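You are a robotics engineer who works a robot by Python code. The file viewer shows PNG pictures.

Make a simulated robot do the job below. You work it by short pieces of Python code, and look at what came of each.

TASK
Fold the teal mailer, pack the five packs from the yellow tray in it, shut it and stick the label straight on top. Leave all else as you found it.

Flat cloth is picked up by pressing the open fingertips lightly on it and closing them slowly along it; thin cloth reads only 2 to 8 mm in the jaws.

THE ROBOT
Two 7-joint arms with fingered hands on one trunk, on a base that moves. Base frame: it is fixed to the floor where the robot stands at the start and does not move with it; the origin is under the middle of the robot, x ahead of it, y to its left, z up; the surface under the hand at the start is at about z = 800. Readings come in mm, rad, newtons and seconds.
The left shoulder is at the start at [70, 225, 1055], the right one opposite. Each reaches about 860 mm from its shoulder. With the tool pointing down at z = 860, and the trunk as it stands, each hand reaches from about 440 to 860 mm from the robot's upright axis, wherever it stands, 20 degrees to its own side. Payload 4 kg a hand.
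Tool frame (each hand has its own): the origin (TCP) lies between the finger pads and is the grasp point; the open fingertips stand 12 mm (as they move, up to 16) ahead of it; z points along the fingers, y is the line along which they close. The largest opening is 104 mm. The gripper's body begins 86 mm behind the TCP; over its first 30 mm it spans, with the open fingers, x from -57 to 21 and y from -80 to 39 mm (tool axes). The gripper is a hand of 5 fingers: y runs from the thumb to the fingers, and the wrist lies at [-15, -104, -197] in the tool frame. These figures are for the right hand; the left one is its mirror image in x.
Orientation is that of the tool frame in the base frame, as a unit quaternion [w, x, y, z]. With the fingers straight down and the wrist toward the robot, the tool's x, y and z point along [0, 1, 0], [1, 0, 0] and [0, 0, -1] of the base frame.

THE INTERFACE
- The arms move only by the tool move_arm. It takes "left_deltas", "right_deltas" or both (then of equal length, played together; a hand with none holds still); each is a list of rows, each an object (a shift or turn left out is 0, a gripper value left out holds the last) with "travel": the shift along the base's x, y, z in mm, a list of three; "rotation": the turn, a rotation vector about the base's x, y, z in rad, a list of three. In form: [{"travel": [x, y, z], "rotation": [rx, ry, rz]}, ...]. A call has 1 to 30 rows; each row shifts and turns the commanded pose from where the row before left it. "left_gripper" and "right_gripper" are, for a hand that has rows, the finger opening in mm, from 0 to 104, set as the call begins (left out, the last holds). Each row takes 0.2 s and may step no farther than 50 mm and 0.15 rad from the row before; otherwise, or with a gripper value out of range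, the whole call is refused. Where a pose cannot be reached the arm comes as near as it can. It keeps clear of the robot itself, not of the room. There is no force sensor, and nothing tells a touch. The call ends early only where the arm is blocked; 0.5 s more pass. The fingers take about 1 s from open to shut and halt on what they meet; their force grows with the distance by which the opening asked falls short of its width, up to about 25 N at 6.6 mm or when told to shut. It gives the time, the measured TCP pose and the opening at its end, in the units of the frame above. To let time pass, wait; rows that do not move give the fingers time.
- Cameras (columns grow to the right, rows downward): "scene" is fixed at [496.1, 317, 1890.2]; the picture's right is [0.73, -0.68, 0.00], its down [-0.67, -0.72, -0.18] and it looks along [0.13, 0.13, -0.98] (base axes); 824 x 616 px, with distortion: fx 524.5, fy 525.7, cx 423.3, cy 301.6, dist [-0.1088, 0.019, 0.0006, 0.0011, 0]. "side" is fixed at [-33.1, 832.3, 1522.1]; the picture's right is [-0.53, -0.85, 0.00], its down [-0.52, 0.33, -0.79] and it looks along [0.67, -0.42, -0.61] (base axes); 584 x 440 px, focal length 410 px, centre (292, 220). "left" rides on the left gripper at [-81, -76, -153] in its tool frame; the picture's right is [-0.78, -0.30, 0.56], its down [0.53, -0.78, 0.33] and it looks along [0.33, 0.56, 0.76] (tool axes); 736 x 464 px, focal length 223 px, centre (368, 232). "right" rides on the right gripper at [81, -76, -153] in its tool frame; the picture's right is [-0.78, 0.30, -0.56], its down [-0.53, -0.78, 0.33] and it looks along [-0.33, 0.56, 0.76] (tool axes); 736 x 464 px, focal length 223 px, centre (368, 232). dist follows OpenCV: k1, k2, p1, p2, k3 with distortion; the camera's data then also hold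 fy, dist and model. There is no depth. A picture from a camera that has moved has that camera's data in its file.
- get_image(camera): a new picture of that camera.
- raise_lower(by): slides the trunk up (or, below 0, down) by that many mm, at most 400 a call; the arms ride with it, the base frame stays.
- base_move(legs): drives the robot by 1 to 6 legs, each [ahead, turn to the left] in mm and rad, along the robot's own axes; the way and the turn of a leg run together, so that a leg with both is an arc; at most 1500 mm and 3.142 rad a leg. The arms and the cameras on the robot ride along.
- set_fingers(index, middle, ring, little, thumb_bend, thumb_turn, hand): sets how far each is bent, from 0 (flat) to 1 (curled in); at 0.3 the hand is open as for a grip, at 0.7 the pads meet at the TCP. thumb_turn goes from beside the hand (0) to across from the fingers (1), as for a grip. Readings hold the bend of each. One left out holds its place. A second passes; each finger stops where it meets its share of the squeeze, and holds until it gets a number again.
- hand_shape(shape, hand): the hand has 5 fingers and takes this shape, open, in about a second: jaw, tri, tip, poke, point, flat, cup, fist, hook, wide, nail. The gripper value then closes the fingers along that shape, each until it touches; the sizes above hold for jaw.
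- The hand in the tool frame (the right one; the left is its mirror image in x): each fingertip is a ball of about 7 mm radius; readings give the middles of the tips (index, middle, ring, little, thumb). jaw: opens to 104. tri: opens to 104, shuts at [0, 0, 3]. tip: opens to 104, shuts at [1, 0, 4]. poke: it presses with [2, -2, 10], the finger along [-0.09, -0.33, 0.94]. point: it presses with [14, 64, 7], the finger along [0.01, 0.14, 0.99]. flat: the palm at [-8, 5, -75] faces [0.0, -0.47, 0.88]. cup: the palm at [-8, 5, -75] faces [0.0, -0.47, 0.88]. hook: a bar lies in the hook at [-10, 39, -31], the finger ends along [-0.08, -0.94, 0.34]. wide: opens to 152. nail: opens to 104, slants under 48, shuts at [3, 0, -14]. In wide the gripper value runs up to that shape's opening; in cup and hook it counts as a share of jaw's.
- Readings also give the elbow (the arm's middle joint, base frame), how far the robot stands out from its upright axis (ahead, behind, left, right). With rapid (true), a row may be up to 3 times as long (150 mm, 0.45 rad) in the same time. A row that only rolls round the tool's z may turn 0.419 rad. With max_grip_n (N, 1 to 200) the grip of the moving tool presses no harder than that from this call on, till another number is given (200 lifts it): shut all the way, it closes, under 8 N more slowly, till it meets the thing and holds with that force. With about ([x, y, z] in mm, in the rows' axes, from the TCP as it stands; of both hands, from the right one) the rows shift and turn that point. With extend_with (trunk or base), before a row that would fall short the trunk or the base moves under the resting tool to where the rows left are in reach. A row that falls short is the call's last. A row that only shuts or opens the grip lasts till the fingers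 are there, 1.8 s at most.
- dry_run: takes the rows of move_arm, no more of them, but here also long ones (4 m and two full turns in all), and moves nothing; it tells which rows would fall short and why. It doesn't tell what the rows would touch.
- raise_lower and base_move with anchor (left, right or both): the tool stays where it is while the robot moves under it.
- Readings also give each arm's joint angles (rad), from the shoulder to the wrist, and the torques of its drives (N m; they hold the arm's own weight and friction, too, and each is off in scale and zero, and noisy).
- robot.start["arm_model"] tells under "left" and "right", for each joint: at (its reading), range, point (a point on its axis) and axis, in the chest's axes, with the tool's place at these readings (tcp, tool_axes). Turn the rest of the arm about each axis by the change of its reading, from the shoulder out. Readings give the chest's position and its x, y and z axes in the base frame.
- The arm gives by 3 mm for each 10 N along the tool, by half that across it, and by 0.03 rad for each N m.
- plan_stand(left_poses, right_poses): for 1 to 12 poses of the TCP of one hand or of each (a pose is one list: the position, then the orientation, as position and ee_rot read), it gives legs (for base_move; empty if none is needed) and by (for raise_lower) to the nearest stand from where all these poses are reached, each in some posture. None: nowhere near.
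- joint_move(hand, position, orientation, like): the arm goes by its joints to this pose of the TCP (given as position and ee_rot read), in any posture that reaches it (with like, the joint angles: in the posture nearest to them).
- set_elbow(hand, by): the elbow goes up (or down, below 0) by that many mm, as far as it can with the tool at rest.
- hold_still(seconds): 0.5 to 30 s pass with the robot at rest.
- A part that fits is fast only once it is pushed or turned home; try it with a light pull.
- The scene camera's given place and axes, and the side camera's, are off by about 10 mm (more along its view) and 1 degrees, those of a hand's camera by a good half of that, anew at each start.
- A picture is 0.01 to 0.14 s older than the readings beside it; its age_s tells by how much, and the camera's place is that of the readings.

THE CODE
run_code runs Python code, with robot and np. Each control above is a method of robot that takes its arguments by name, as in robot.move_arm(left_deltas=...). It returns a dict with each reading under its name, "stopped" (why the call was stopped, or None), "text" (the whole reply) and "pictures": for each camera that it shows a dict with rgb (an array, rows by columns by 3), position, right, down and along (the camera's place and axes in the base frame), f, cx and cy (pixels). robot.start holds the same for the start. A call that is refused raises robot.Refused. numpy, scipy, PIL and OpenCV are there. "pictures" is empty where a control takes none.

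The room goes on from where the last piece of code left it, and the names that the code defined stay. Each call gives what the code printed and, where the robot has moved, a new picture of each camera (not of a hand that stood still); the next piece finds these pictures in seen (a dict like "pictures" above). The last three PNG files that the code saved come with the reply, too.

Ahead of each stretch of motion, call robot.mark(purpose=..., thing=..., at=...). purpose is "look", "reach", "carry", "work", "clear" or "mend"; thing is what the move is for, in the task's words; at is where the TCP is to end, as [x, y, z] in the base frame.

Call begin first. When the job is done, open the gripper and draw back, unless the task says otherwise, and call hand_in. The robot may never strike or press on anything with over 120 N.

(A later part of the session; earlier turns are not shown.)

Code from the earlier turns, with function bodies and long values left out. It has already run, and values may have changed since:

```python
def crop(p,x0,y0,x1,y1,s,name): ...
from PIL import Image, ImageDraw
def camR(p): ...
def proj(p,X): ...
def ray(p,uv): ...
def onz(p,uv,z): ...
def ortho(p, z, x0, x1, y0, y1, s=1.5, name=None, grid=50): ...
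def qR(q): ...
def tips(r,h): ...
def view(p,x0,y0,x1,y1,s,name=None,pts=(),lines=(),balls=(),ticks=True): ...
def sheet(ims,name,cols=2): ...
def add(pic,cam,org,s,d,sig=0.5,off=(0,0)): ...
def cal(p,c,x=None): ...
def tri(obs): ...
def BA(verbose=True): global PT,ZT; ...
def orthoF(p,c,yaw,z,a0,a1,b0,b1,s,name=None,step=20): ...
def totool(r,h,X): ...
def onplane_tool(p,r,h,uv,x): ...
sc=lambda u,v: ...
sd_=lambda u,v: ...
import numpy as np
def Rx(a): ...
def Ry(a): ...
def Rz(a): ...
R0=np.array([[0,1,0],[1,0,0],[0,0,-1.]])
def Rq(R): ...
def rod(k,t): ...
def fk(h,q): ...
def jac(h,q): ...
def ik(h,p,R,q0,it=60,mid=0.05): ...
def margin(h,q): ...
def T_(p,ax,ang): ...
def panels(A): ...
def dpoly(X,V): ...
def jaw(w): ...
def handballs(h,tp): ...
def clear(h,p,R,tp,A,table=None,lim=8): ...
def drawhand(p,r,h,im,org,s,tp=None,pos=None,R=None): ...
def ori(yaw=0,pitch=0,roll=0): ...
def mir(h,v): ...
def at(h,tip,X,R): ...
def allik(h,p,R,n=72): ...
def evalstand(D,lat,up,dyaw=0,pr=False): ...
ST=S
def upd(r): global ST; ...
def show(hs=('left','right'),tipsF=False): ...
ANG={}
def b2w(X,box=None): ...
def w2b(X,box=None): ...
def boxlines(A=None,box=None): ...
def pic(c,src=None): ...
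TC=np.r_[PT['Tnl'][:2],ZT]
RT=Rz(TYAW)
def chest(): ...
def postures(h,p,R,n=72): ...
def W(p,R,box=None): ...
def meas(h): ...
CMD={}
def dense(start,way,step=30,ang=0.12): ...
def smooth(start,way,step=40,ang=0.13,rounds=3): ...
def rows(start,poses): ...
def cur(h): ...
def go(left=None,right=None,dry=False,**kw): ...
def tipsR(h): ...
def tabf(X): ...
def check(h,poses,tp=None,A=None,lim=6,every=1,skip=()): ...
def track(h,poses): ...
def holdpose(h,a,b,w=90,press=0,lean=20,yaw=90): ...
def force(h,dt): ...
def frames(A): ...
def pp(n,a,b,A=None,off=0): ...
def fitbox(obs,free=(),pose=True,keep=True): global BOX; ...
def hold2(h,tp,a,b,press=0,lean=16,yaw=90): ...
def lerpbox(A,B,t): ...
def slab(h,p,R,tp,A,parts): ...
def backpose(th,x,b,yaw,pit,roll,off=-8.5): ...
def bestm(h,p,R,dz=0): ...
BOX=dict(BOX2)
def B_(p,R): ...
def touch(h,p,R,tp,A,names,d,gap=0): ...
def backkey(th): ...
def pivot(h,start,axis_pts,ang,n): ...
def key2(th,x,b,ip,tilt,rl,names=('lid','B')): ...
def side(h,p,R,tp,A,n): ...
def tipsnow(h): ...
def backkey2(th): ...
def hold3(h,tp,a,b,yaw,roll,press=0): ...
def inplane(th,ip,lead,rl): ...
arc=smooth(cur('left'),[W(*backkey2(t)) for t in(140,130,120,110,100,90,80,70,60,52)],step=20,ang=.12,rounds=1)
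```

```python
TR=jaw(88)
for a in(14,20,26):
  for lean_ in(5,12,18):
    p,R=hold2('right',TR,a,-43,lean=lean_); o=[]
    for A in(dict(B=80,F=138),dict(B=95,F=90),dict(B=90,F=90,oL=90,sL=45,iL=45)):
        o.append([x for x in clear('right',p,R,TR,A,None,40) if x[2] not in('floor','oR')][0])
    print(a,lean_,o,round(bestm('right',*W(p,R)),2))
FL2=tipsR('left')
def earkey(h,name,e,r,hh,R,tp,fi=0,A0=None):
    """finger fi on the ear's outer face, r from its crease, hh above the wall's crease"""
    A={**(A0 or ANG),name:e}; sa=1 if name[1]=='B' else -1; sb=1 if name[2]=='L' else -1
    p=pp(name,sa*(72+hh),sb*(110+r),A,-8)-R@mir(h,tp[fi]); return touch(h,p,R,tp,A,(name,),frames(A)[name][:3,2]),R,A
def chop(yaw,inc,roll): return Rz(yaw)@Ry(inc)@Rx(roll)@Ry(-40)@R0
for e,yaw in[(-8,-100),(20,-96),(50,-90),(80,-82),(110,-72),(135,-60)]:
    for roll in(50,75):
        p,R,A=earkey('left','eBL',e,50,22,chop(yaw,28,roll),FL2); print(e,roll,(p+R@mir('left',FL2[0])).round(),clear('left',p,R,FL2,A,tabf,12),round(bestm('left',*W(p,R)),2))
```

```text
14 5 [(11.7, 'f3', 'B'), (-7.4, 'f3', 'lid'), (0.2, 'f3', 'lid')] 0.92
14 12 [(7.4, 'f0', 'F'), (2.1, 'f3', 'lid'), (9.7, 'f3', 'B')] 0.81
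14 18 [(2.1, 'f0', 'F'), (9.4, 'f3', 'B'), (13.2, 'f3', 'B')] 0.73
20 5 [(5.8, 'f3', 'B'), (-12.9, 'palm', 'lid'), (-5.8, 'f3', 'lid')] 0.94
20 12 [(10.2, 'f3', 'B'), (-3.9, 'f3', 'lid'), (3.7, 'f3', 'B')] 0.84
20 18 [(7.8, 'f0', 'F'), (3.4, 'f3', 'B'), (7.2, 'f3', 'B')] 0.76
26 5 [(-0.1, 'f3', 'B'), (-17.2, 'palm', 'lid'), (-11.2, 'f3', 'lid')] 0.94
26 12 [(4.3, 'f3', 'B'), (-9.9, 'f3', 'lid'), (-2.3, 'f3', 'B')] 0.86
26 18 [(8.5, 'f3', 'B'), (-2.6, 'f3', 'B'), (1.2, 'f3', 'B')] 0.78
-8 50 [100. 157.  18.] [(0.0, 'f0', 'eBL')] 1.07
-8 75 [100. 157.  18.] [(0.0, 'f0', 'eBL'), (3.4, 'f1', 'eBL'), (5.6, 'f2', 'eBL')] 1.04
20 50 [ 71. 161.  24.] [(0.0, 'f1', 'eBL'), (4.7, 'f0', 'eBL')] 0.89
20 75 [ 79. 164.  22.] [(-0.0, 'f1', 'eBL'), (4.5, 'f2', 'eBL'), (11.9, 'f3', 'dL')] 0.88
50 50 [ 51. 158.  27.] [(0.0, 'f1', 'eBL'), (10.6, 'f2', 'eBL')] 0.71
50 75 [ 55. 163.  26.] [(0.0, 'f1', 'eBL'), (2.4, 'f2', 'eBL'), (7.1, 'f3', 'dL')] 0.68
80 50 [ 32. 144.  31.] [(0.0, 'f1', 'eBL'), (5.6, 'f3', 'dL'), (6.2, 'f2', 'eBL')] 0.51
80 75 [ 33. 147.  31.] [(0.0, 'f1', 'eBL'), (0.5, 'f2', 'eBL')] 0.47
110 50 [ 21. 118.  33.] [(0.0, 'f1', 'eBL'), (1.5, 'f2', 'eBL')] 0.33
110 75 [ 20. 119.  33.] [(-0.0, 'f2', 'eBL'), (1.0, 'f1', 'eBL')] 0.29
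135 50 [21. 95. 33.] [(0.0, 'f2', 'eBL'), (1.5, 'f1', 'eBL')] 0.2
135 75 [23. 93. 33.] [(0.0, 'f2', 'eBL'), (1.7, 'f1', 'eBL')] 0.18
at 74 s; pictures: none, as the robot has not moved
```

```python
ph,Rh=hold2('right',jaw(88),17,-43,lean=13,press=1.5); p0,Ra=cur('right')
pr_=smooth(cur('right'),[(p0+[0,0,30],Ra),W(ph+[-25,-60,45],ori(65,0,-10)),W(ph+[-6,0,25],Rh),W(ph+[0,0,12],Rh)],step=35,ang=.135)+dense(W(ph+[0,0,12],Rh),[W(ph,Rh)+(5,)])
check('right',pr_,tp=jaw(92),lim=8,skip=[('f0','floor'),('th','floor'),('f1','floor')]); track('right',pr_)
EK=[(-8,-100),(10,-98),(30,-95),(50,-92),(70,-90),(90,-88),(108,-86),(124,-85),(138,-84)]
ek=[earkey('left','eBL',e,50,20,chop(y,35,60),FL2) for e,y in EK]
for (e,y),(p,R,A) in zip(EK,ek): print(e,(p+mir('left',FL2[:3])@R.T).round().tolist(),clear('left',p,R,FL2,A,tabf,12),round(bestm('left',*W(p,R)),2))
pl_=smooth(cur('left'),[W(ek[0][0]+[25,0,12],ek[0][1]),W(ek[0][0]+[8,0,0],ek[0][1])],step=35)
check('left',pl_,lim=10); pe=[W(p,R) for p,R,A in ek]; track('left',pl_+pe)
```

```text
15 [(4.5, 'f0', 'TABLE'), (4.5, 'th', 'TABLE'), (7.5, 'f1', 'TABLE')]
16 [(0.5, 'f0', 'TABLE'), (0.5, 'th', 'TABLE'), (3.5, 'f1', 'TABLE')]
right end q [ 1.06  0.67 -1.08  1.79  1.59 -1.2  -0.94] least margin 0.43 elbow [302. 131. 942.]
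-8 [[101.0, 157.0, 16.0], [100.0, 135.0, 28.0], [116.0, 129.0, 48.0]] [(0.0, 'f0', 'eBL'), (10.7, 'f1', 'eBL')] 1.03
10 [[81.0, 162.0, 20.0], [81.0, 140.0, 31.0], [96.0, 134.0, 52.0]] [(0.0, 'f1', 'eBL'), (1.6, 'f0', 'eBL'), (10.3, 'f2', 'eBL')] 0.91
30 [[68.0, 163.0, 22.0], [69.0, 141.0, 34.0], [85.0, 137.0, 54.0]] [(-0.0, 'f1', 'eBL'), (8.0, 'f2', 'eBL'), (11.9, 'f0', 'eBL')] 0.81
50 [[54.0, 161.0, 25.0], [56.0, 139.0, 36.0], [72.0, 136.0, 57.0]] [(-0.0, 'f1', 'eBL'), (4.9, 'f3', 'dL'), (5.0, 'f2', 'eBL')] 0.71
70 [[39.0, 154.0, 28.0], [42.0, 132.0, 39.0], [58.0, 129.0, 59.0]] [(0.0, 'f1', 'eBL'), (1.4, 'f2', 'eBL'), (3.3, 'f3', 'dL')] 0.62
90 [[27.0, 142.0, 30.0], [30.0, 120.0, 42.0], [47.0, 118.0, 62.0]] [(0.0, 'f2', 'eBL'), (2.4, 'f1', 'eBL')] 0.54
108 [[18.0, 128.0, 31.0], [23.0, 106.0, 43.0], [39.0, 104.0, 63.0]] [(0.0, 'f2', 'eBL'), (5.5, 'f1', 'eBL')] 0.48
124 [[15.0, 112.0, 32.0], [20.0, 90.0, 44.0], [37.0, 88.0, 64.0]] [(-0.0, 'f2', 'eBL'), (8.1, 'f1', 'eBL')] 0.46
138 [[17.0, 96.0, 32.0], [23.0, 75.0, 43.0], [39.0, 73.0, 63.0]] [(0.0, 'f2', 'eBL'), (10.0, 'f1', 'eBL'), (11.7, 'f3', 'eBL')] 0.46
6 [(8.9, 'f0', 'eBL')]
left end q [ 0.52  0.8  -0.46  2.14  1.2  -1.2  -1.35] least margin 0.38 elbow [ 16. 963. 868.]
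at 74 s; pictures: none, as the robot has not moved
```

```python
EK=[(-8,-100),(10,-98),(30,-95),(50,-91),(70,-87),(90,-83),(108,-79),(124,-76),(138,-74)]
ek=[earkey('left','eBL',e,50,14,chop(y,33,56),FL2) for e,y in EK]
for (e,y),(p,R,A) in list(zip(EK,ek))[::2]: print(e,(p+mir('left',FL2[:3])@R.T).round().tolist(),clear('left',p,R,FL2,A,tabf,12))
pl_=smooth(cur('left'),[W(ek[0][0]+[25,0,14],ek[0][1]),W(ek[0][0]+[10,0,2],ek[0][1])],step=20,ang=.06); pe=[W(p,R) for p,R,A in ek]; track('left',pl_+pe)
robot.mark(purpose='reach',thing='teal mailer',at=[float(x) for x in pr_[-1][0]])
r=go(left=pl_,right=pr_,right_gripper=88); show(['right'],True); print(w2b(tips(ST,'right')).round(1))
```

```text
-8 [[99.0, 157.0, 10.0], [100.0, 135.0, 22.0], [117.0, 131.0, 42.0]] [(0.0, 'f0', 'eBL'), (11.8, 'f1', 'eBL')]
30 [[66.0, 163.0, 16.0], [68.0, 141.0, 29.0], [86.0, 138.0, 48.0]] [(-0.0, 'f1', 'eBL'), (7.4, 'f0', 'oL'), (9.9, 'f2', 'eBL'), (10.4, 'f0', 'eBL')]
70 [[37.0, 152.0, 22.0], [43.0, 131.0, 34.0], [60.0, 130.0, 53.0]] [(-0.0, 'f1', 'eBL'), (4.0, 'f2', 'eBL'), (7.4, 'f3', 'dL')]
108 [[18.0, 125.0, 25.0], [27.0, 104.0, 37.0], [44.0, 106.0, 57.0]] [(-0.0, 'f2', 'eBL'), (2.5, 'f1', 'eBL')]
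138 [[17.0, 96.0, 26.0], [27.0, 77.0, 38.0], [44.0, 80.0, 57.0]] [(0.0, 'f2', 'eBL'), (7.7, 'f1', 'eBL'), (9.0, 'f3', 'eBL')]
left end q [ 0.4   0.83 -0.43  2.25  1.01 -1.16 -1.06] least margin 0.26 elbow [-10. 963. 859.]
left off target [ 0.9 -1.  -1.7] turn [ 0.004 -0.     0.   ] w 131.5
right off target [-1.1  2.6  4.6] turn [-0.006  0.003 -0.   ] w 90.3
right [412.3 519.1 815.1] w 90.3 q [ 1.05  0.66 -1.06  1.79  1.57 -1.23 -0.92] tq [10.84  2.32  6.48  3.23 -0.35  0.06 -0.03] elbow [306. 135. 938.]
   wide [0.36, 0.36, 0.36, 0.37, 0.36, 0.98] [[5.8, 50.5, 4.0], [-10.7, 50.7, 4.6], [-26.8, 51.8, 0.3], [-42.8, 51.7, -15.9], [0.0, -53.3, 3.2]]
[[ 14.4  10.8  11. ]
 [ 30.7  11.1  14.1]
 [ 45.4  12.1  21.8]
 [ 57.5  11.7  41.1]
 [ 20.4 -93.   11.2]]
at 78 s; pictures: scene, right, left, side
```

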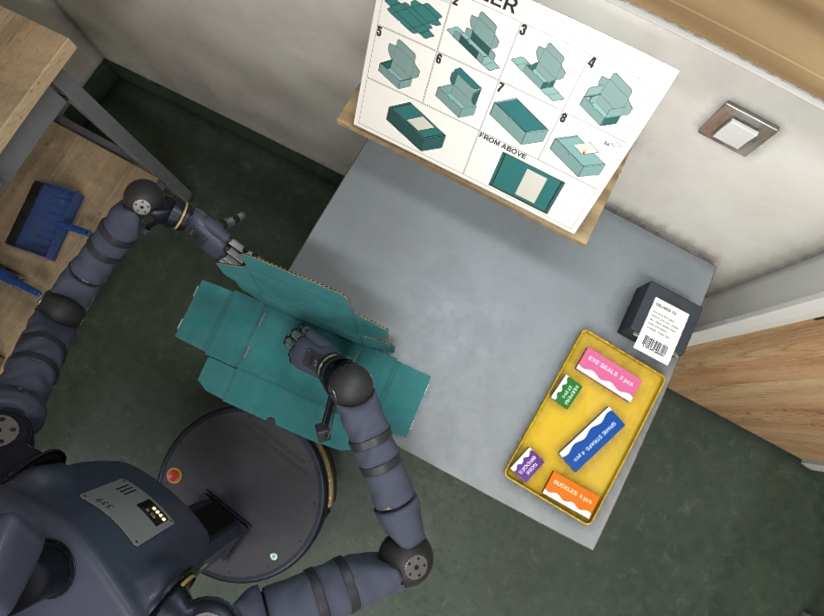

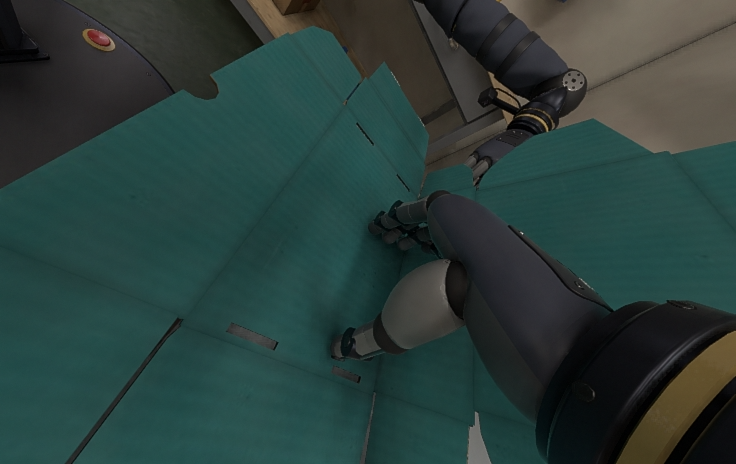

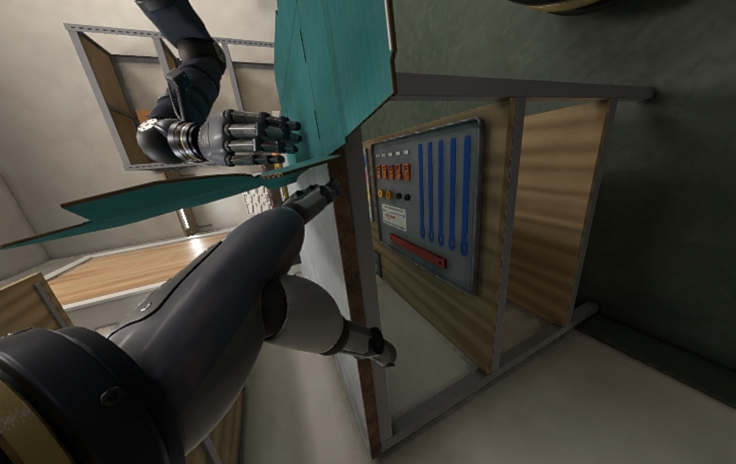

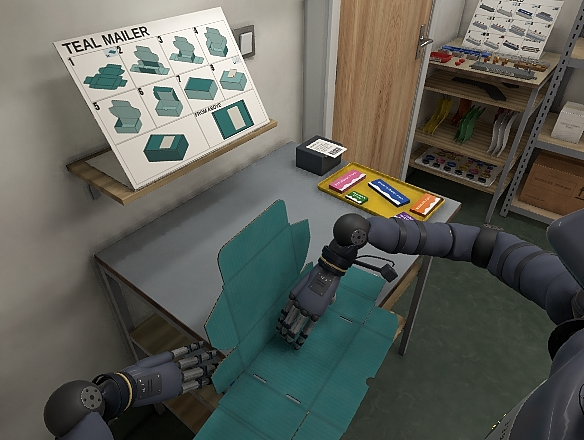

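```python
CMD['left']=(CMD['left'][0]+[0.6,-1,-1.4],CMD['left'][1])
pe=[W(p+[0,0,dz],R) for (p,R,A),dz in zip(ek,[7,6,4,2,0,0,0,0,0])]; pe+=[pe[-1]]*2
robot.mark(purpose='work',thing='teal mailer',at=[float(x) for x in pe[-1][0]])
r=go(left=pe); print(w2b(tips(ST,'left')).round(1))
seen_r=robot.get_image(camera='right')['pictures']['right']
```

```text
left off target [ 0.6  1.4 -1.1] turn [-0.006  0.001 -0.006] w 132.6
[[ 17.2  97.2  25.1]
 [ 27.4  77.9  37.4]
 [ 46.   82.9  53.5]
 [ 58.8 100.2  80.3]
 [ 85.7 225.8  31. ]]
at 81 s; pictures: scene, right, left, side
```

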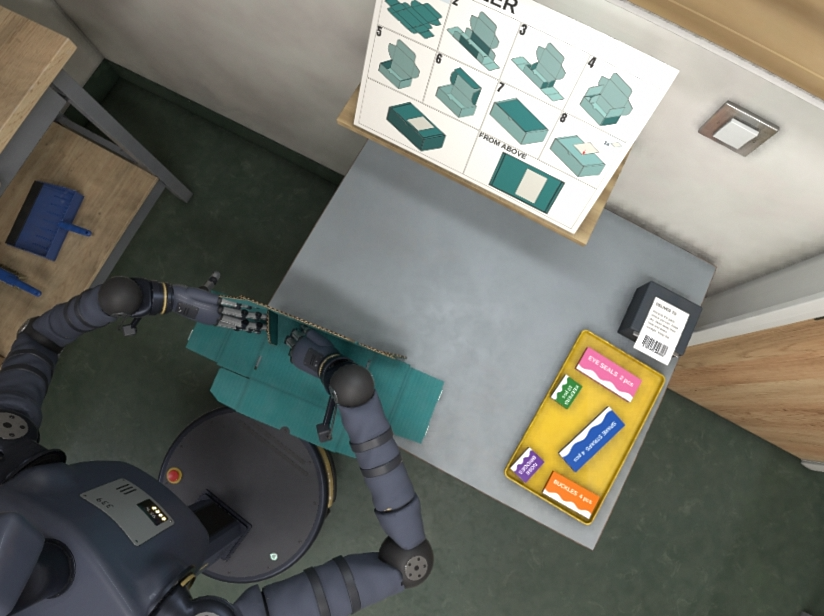

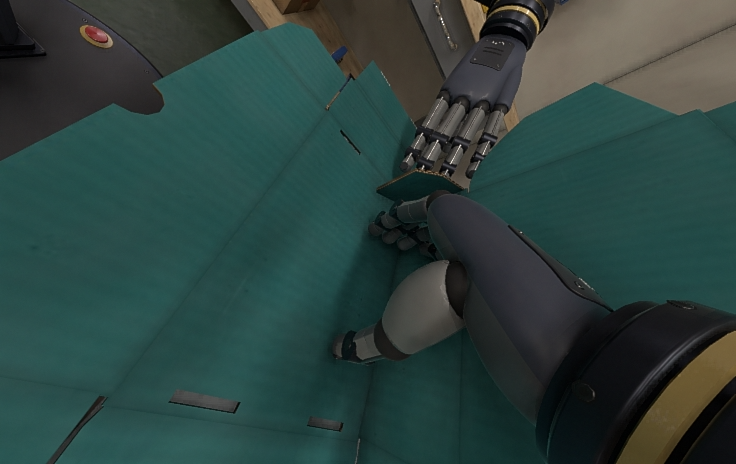

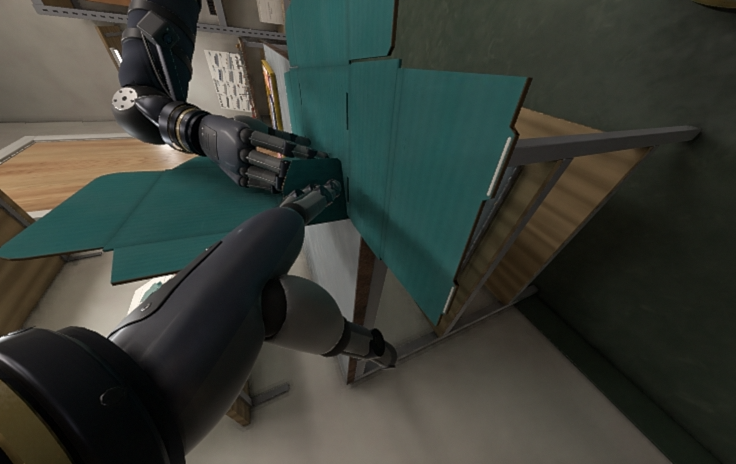

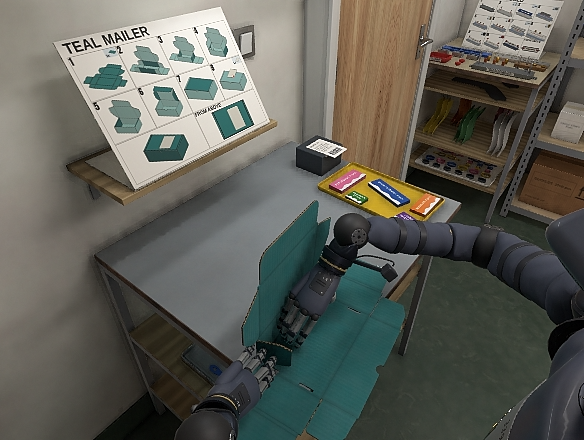

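```python
ANG.update(eBL=135)
view(pic('scene'),190,240,370,400,7,'a.png',lines=boxlines())
view(cal(seen_r,'right'),320,80,560,280,5,'b.png',lines=boxlines())
view(pic('left'),180,60,480,300,4,'c.png',lines=boxlines(),balls=tips(ST,'left'))
```

```text
at 81 s; pictures: a.png, b.png, c.png
```

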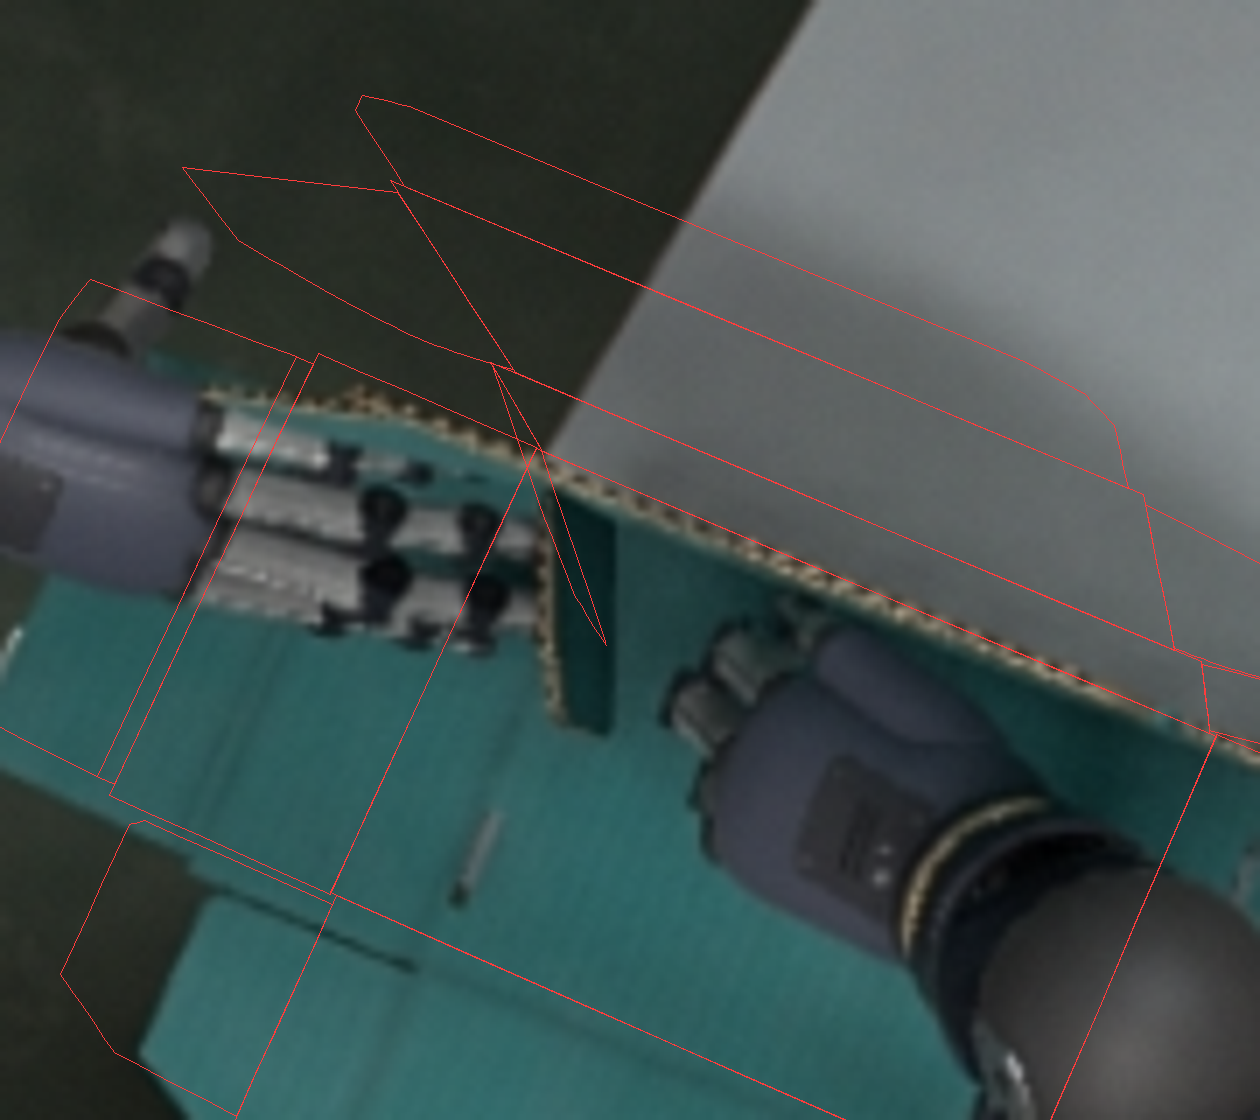

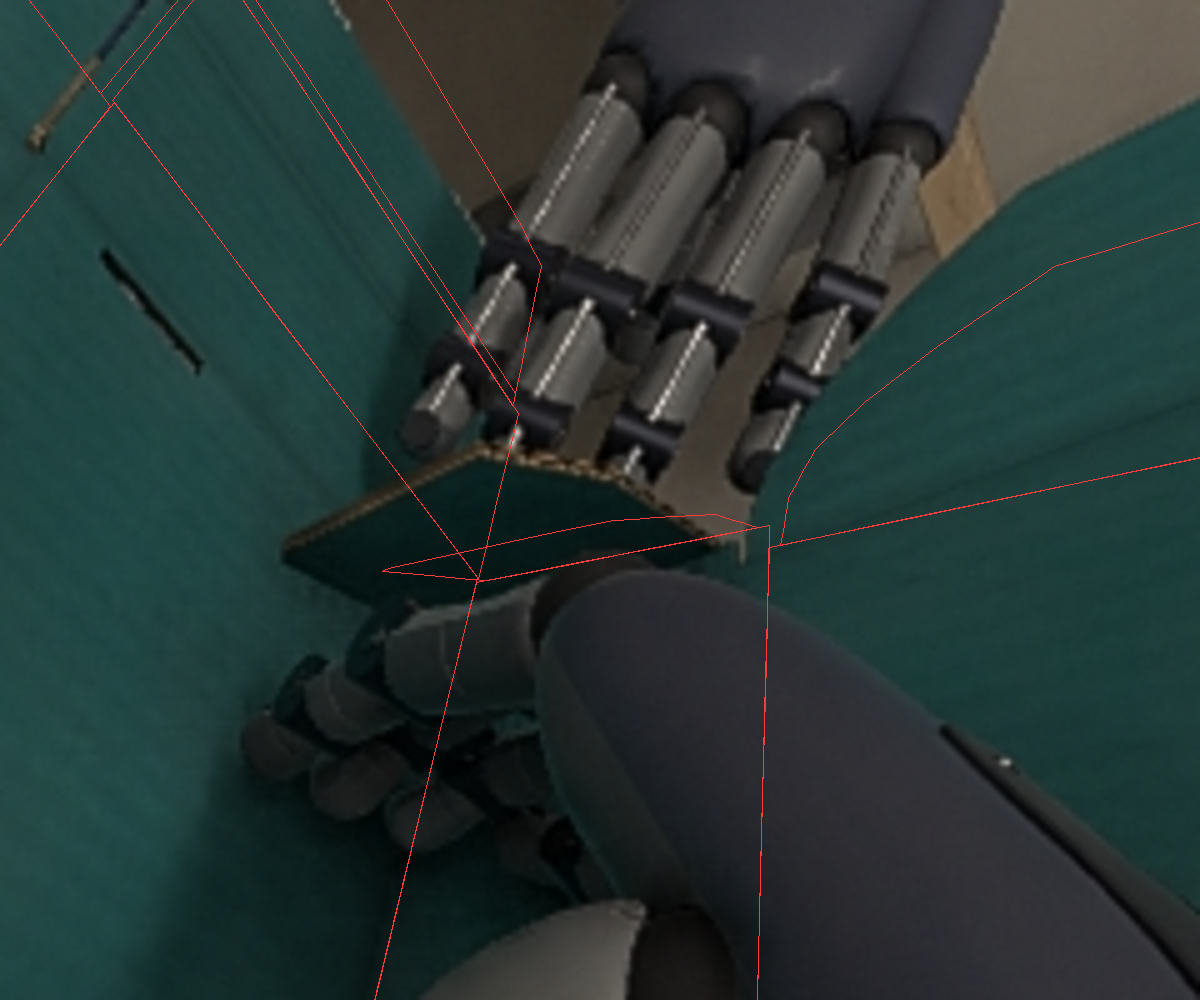

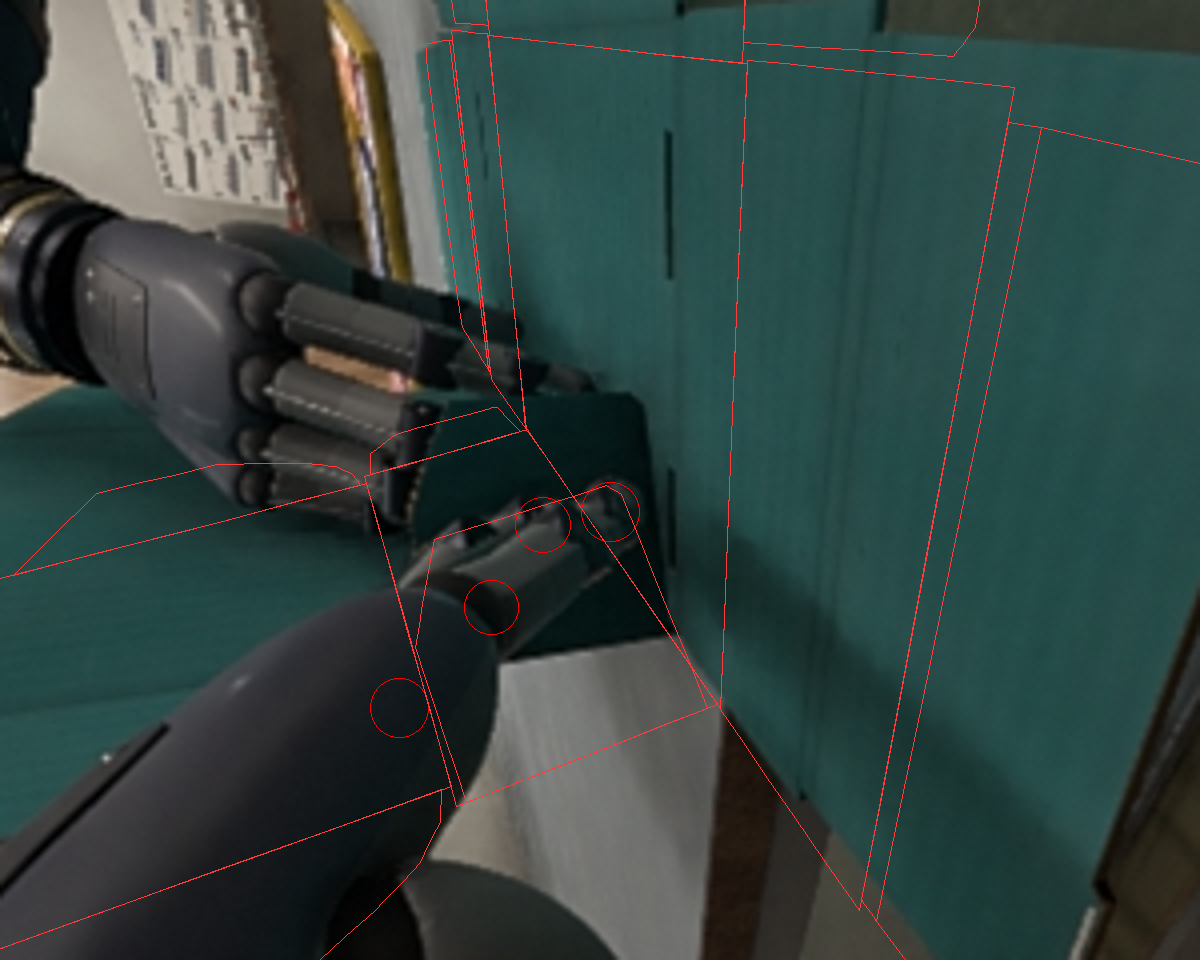

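```python
view(pic('scene'),170,270,460,470,5,'a.png')
view(pic('side'),210,190,420,440,5,'b.png')
view(pic('right'),0,0,736,464,2,'c.png')
show()
```

```text
left [361.5 739.  826.6] w 132.6 q [ 0.34  0.73 -0.32  2.25  1.   -1.25 -1.14] tq [ 9.71  4.2   4.73  4.74  0.56  1.69 -0.07] elbow [-11. 939. 832.]
right [413.7 517.5 813.9] w 86.1 q [ 1.05  0.66 -1.05  1.79  1.57 -1.22 -0.93] tq [ 9.39  1.01  5.11  4.3   0.04 -0.03  0.18] elbow [303. 137. 940.]
at 81 s; pictures: a.png, b.png, c.png
```

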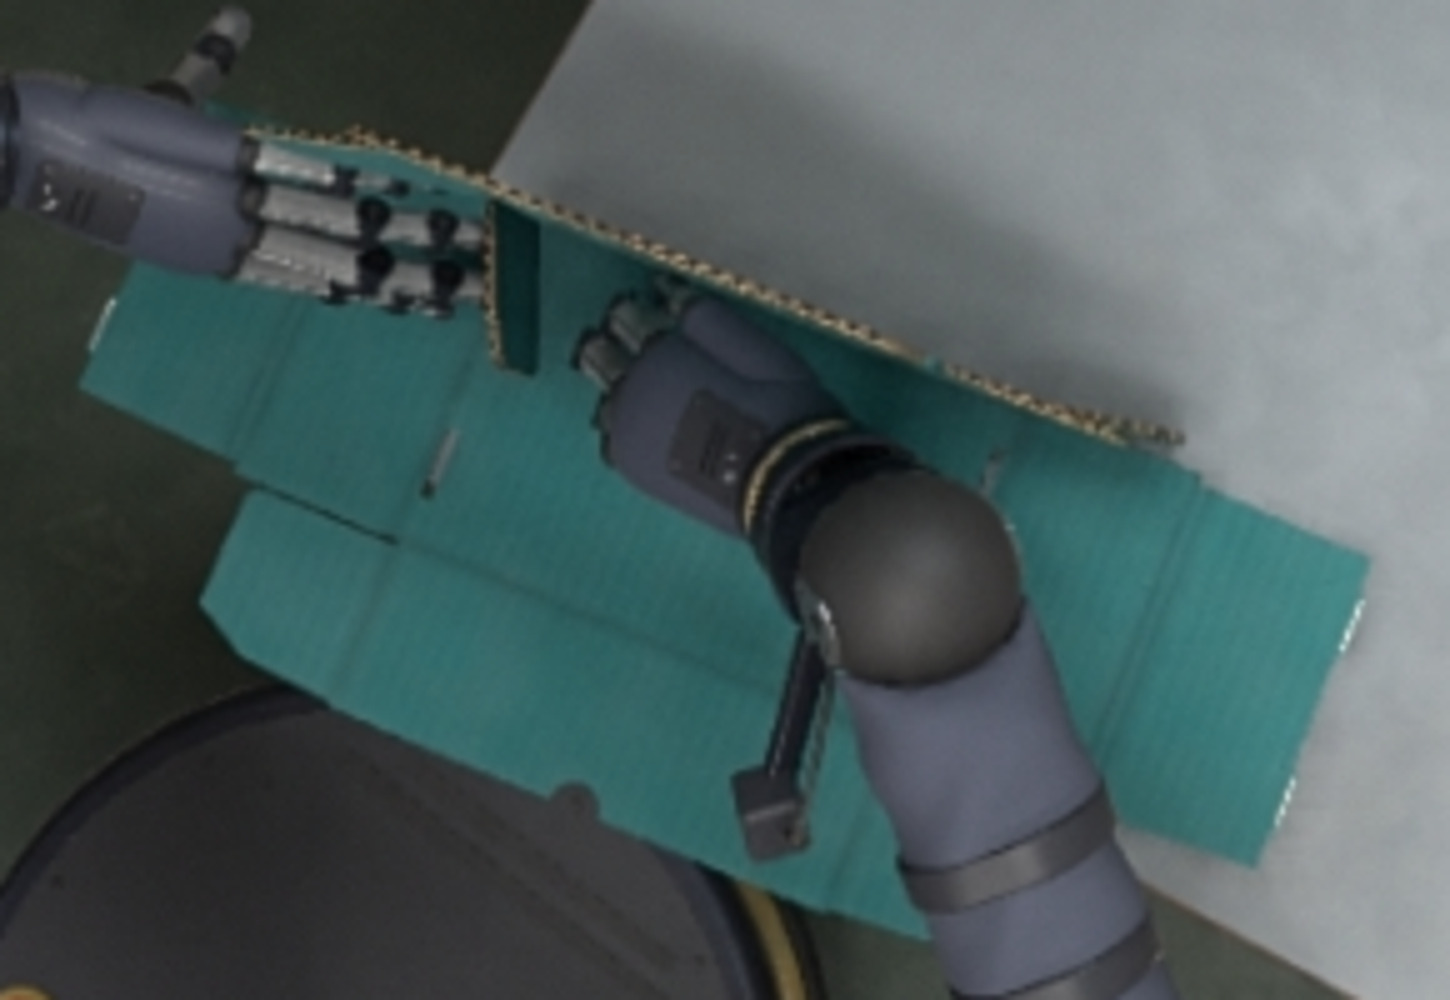

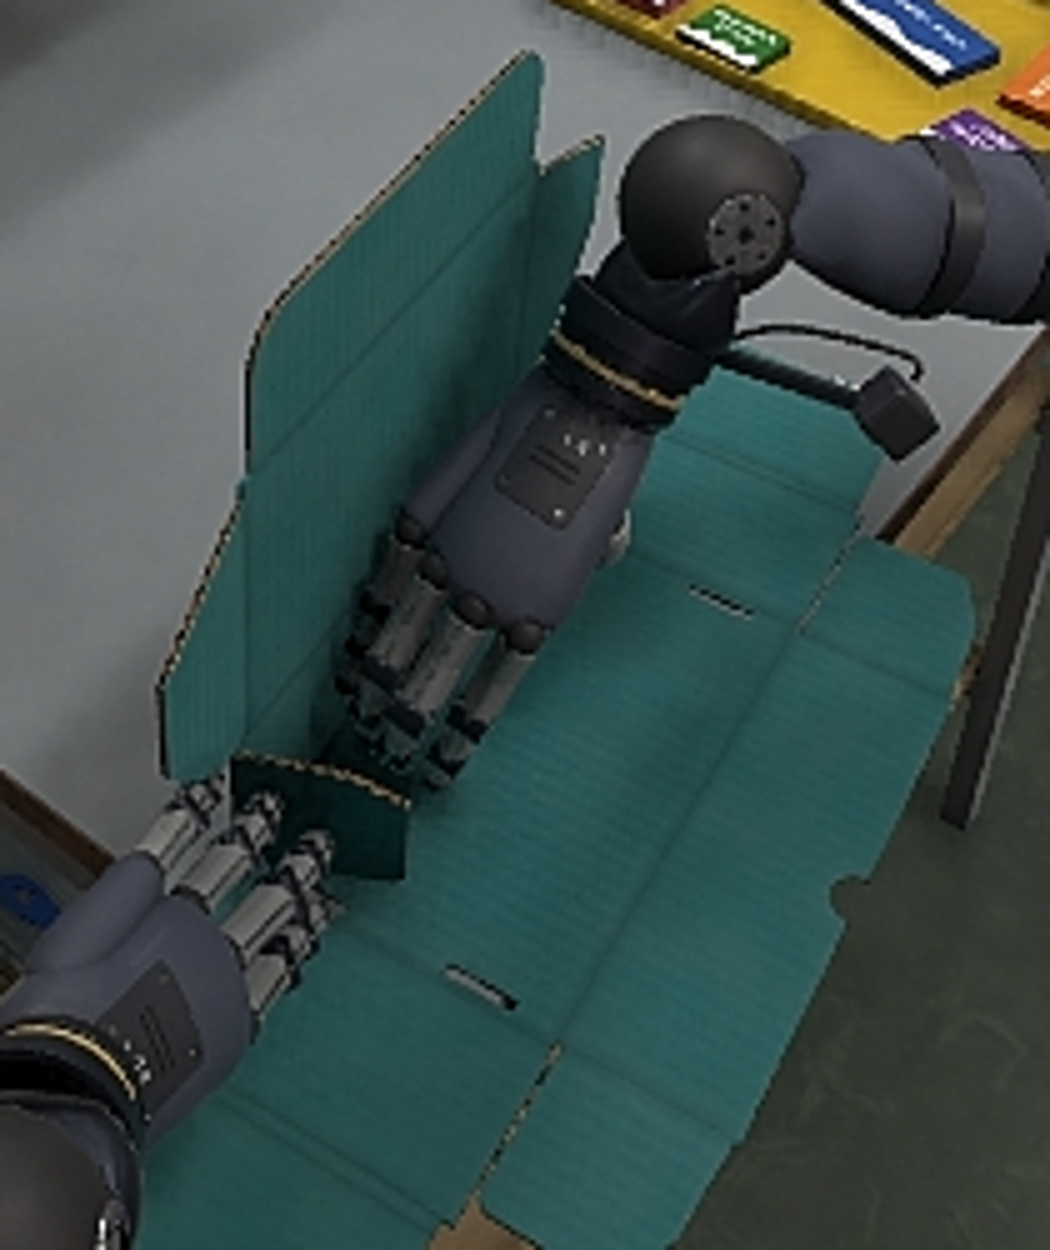

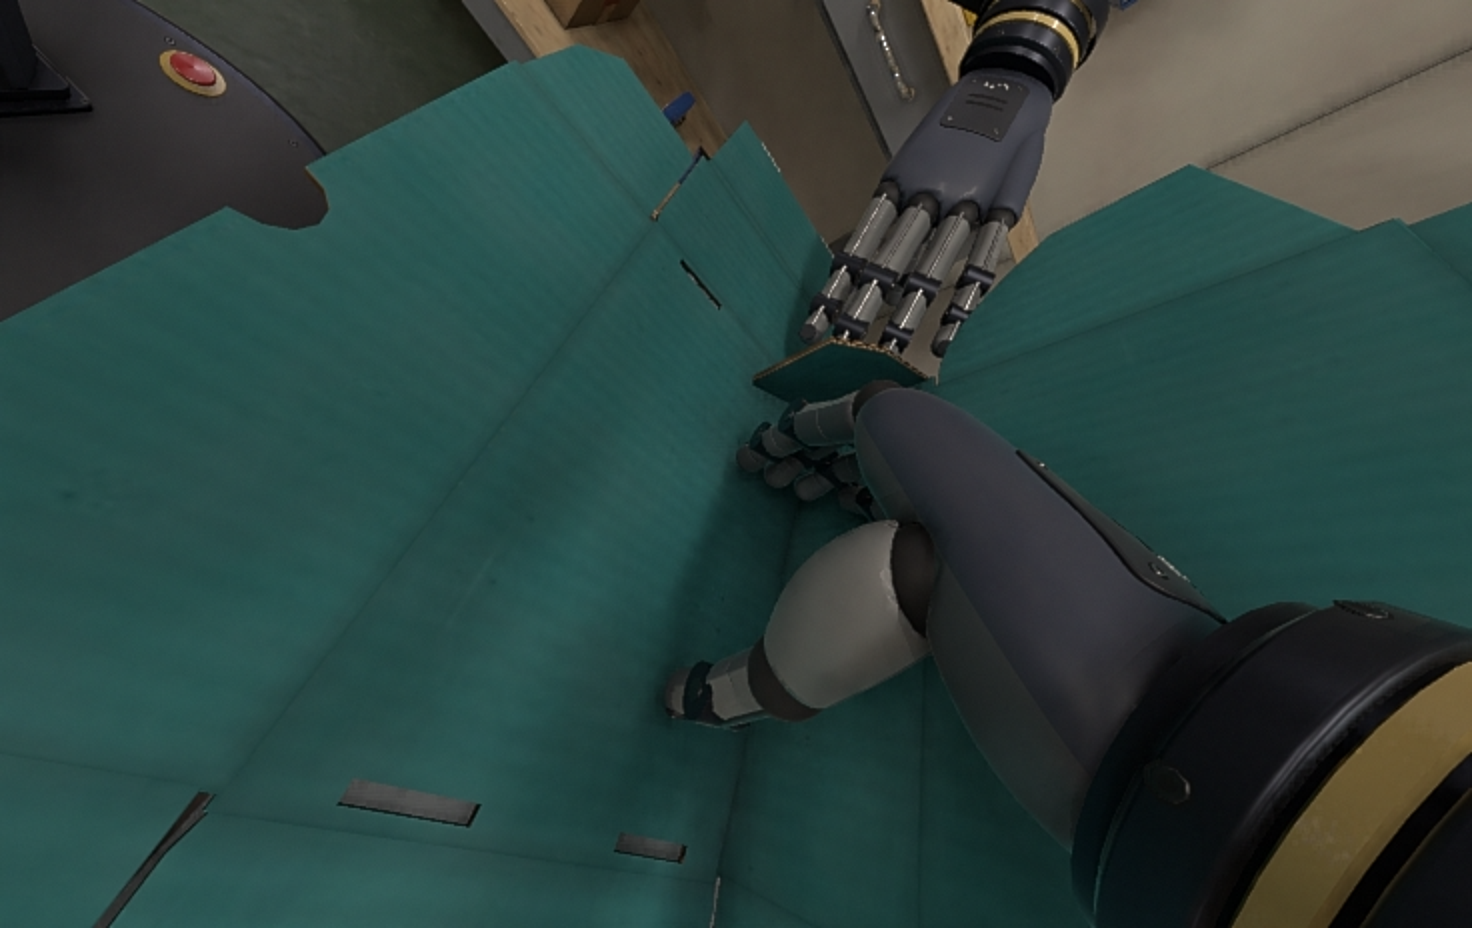

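```python
ANG.update(B=88,eBL=112)
fitbox([(pic('scene'),(170,270),5,[('iL',-66,264,79,388),('eFL',-126,177.5,198,600),('floor',-38,106.7,441,462),('iR',66,-264,1371,556),('iR',-66,-264,1256,869),('dR',255,-166.5,1122,441),('dL',255,166.5,246,133),('eBL',126,177.5,497,366),('eBL',76,177,532,374),('eBR',126,-177.5,1184,437)]),
 (pic('side'),(210,190),5,[('floor',-38,106.7,481,987),('floor',-38,-106.7,721,601),('dR',255,-166.5,603,138),('lid',284.5,102,240,484),('dL',255,166.5,160,683),('eBL',126,177.5,409,803),('eBL',76,177,405,878),('eBL',142,110,232,756)]),
 (pic('right'),(0,0),2,[('floor',-38,106.7,700,284),('floor',-38,-106.7,409,803),('floor',38,-106.7,650,848),('eBL',126,177.5,835,340),('eBL',76,177,753,381),('dL',255,166.5,1191,165)])],free=('B','lid','eBL','eBR','dL'))
print(w2b(tips(ST,'right')).round(1)); print(w2b(tips(ST,'left')).round(1))
print(clear('left',*B_(*meas('left')),tipsR('left'),ANG,tabf,10)); print(clear('right',*B_(*meas('right')),tipsR('right'),ANG,tabf,10))
print('left edge',[w2b(TC+RT@[t,0,0]).round()[:2] for t in(0,60,130,240)])
print('front edge',[w2b(TC+RT@[0,-t,0]).round()[:2] for t in(0,110,220,300,380)])
```

```text
fit [388.4 516.7 799.8] 26.79 table p,q [ 62.3 147.6] {'B': 90.9, 'lid': 3.6, 'eBL': 112.5, 'eBR': -5.8, 'dL': 9.7} res [1.4 2.2 1.1 1.3 1.6 1.5 1.7 1.8 1.5 0.1 0.8 1.1 0.8 0.9 1.6 1.4 1.3 1.9
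 1.3 1.3 1.8 1.6 1.9 0.9]
[[ 19.   39.6  10.3]
 [ 35.2  39.9  13.1]
 [ 49.9  40.6  21. ]
 [ 61.   36.6  39.3]
 [ 21.8 -62.   11.2]]
[[ 23.6 128.3  25.1]
 [ 33.4 108.8  37.4]
 [ 52.1 113.3  53.5]
 [ 65.4 130.2  80.3]
 [ 95.5 255.1  31. ]]
[(-4.3, 'f3', 'dL'), (2.3, 'f2', 'eBL'), (5.4, 'f1', 'eBL')]
[(1.3, 'f0', 'floor'), (2.2, 'th', 'floor'), (2.3, 'f3', 'lid'), (2.4, 'f3', 'B'), (3.3, 'f0', 'TABLE'), (4.1, 'f1', 'floor'), (4.2, 'palm', 'lid'), (4.2, 'th', 'TABLE'), (6.1, 'f1', 'TABLE')]
left edge [array([-44., 154.]), array([ 16., 147.]), array([ 85., 138.]), array([195., 124.])]
front edge [array([-44., 154.]), array([-57.,  45.]), array([-71., -64.]), array([ -81., -144.]), array([ -91., -223.])]
at 81 s; pictures: none, as the robot has not moved
```

```python
import inspect
Image.fromarray(seen['scene']['rgb']).save('a.png')
Image.fromarray(np.vstack([seen['left']['rgb'],seen['right']['rgb']])).save('b.png')
Image.fromarray(seen['side']['rgb']).resize((1168,880),Image.LANCZOS).save('c.png')
print(BOX,ANG)
print(ST['text'])
```

```text
{'c': array([388.44190988, 516.69665947, 799.7989446 ]), 'yaw': np.float64(26.79381961995421)} {'B': np.float64(90.90609382650602), 'lid': np.float64(3.580336160960622), 'dL': np.float64(9.690672568175048), 'dR': 0, 'eBL': np.float64(112.47301929811836), 'eBR': np.float64(-5.782780199088663)}
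time: 81.1
left_position: [361.5, 739.0, 826.6]
left_ee_rot: [-0.079, 0.924, 0.048, 0.372]
left_gripper_width: 132.6
left_shape: fingers
left_bend: [0.0, 0.0, 0.02, 0.05, 0.32, 1.0]
left_fingertips: [[-11.1, 94.2, -23.1], [9.6, 108.2, -22.3], [31.7, 96.4, -21.5], [54.0, 73.3, -33.9], [2.3, -48.5, 3.9]]
left_joint angles: [0.34, 0.728, -0.325, 2.251, 1.002, -1.253, -1.141]
left_joint torques: [9.71, 4.2, 4.73, 4.74, 0.56, 1.69, -0.07]
left_elbow: [-11.0, 939.2, 832.2]
right_position: [413.7, 517.5, 813.9]
right_ee_rot: [0.11, -0.221, 0.968, 0.036]
right_gripper_width: 86.1
right_shape: wide
right_bend: [0.37, 0.36, 0.36, 0.38, 0.38, 0.98]
right_fingertips: [[5.7, 50.1, 3.6], [-10.7, 50.7, 4.6], [-26.8, 51.8, 0.3], [-41.9, 48.4, -15.0], [0.7, -51.4, 1.7]]
right_joint angles: [1.052, 0.661, -1.052, 1.792, 1.571, -1.22, -0.929]
right_joint torques: [9.39, 1.01, 5.11, 4.3, 0.04, -0.03, 0.18]
right_elbow: [302.8, 137.3, 939.6]
left joints allow a turn about the tool's z of: [3.84, -1.396]
trunk travel left (down, up): [-559.0, 381.0]
robot x, y, heading: [-87.9, 474.7, 0.209]
stands out: [548.0, 270.0, 519.0, 491.0]
chest position: [-85.4, 474.9, 1063.1]
chest axes: [[0.9783, 0.2071, 0.0005], [-0.2071, 0.9783, -0.0005], [-0.0006, 0.0004, 1.0]]
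at 81 s; pictures: a.png, b.png, c.png
```

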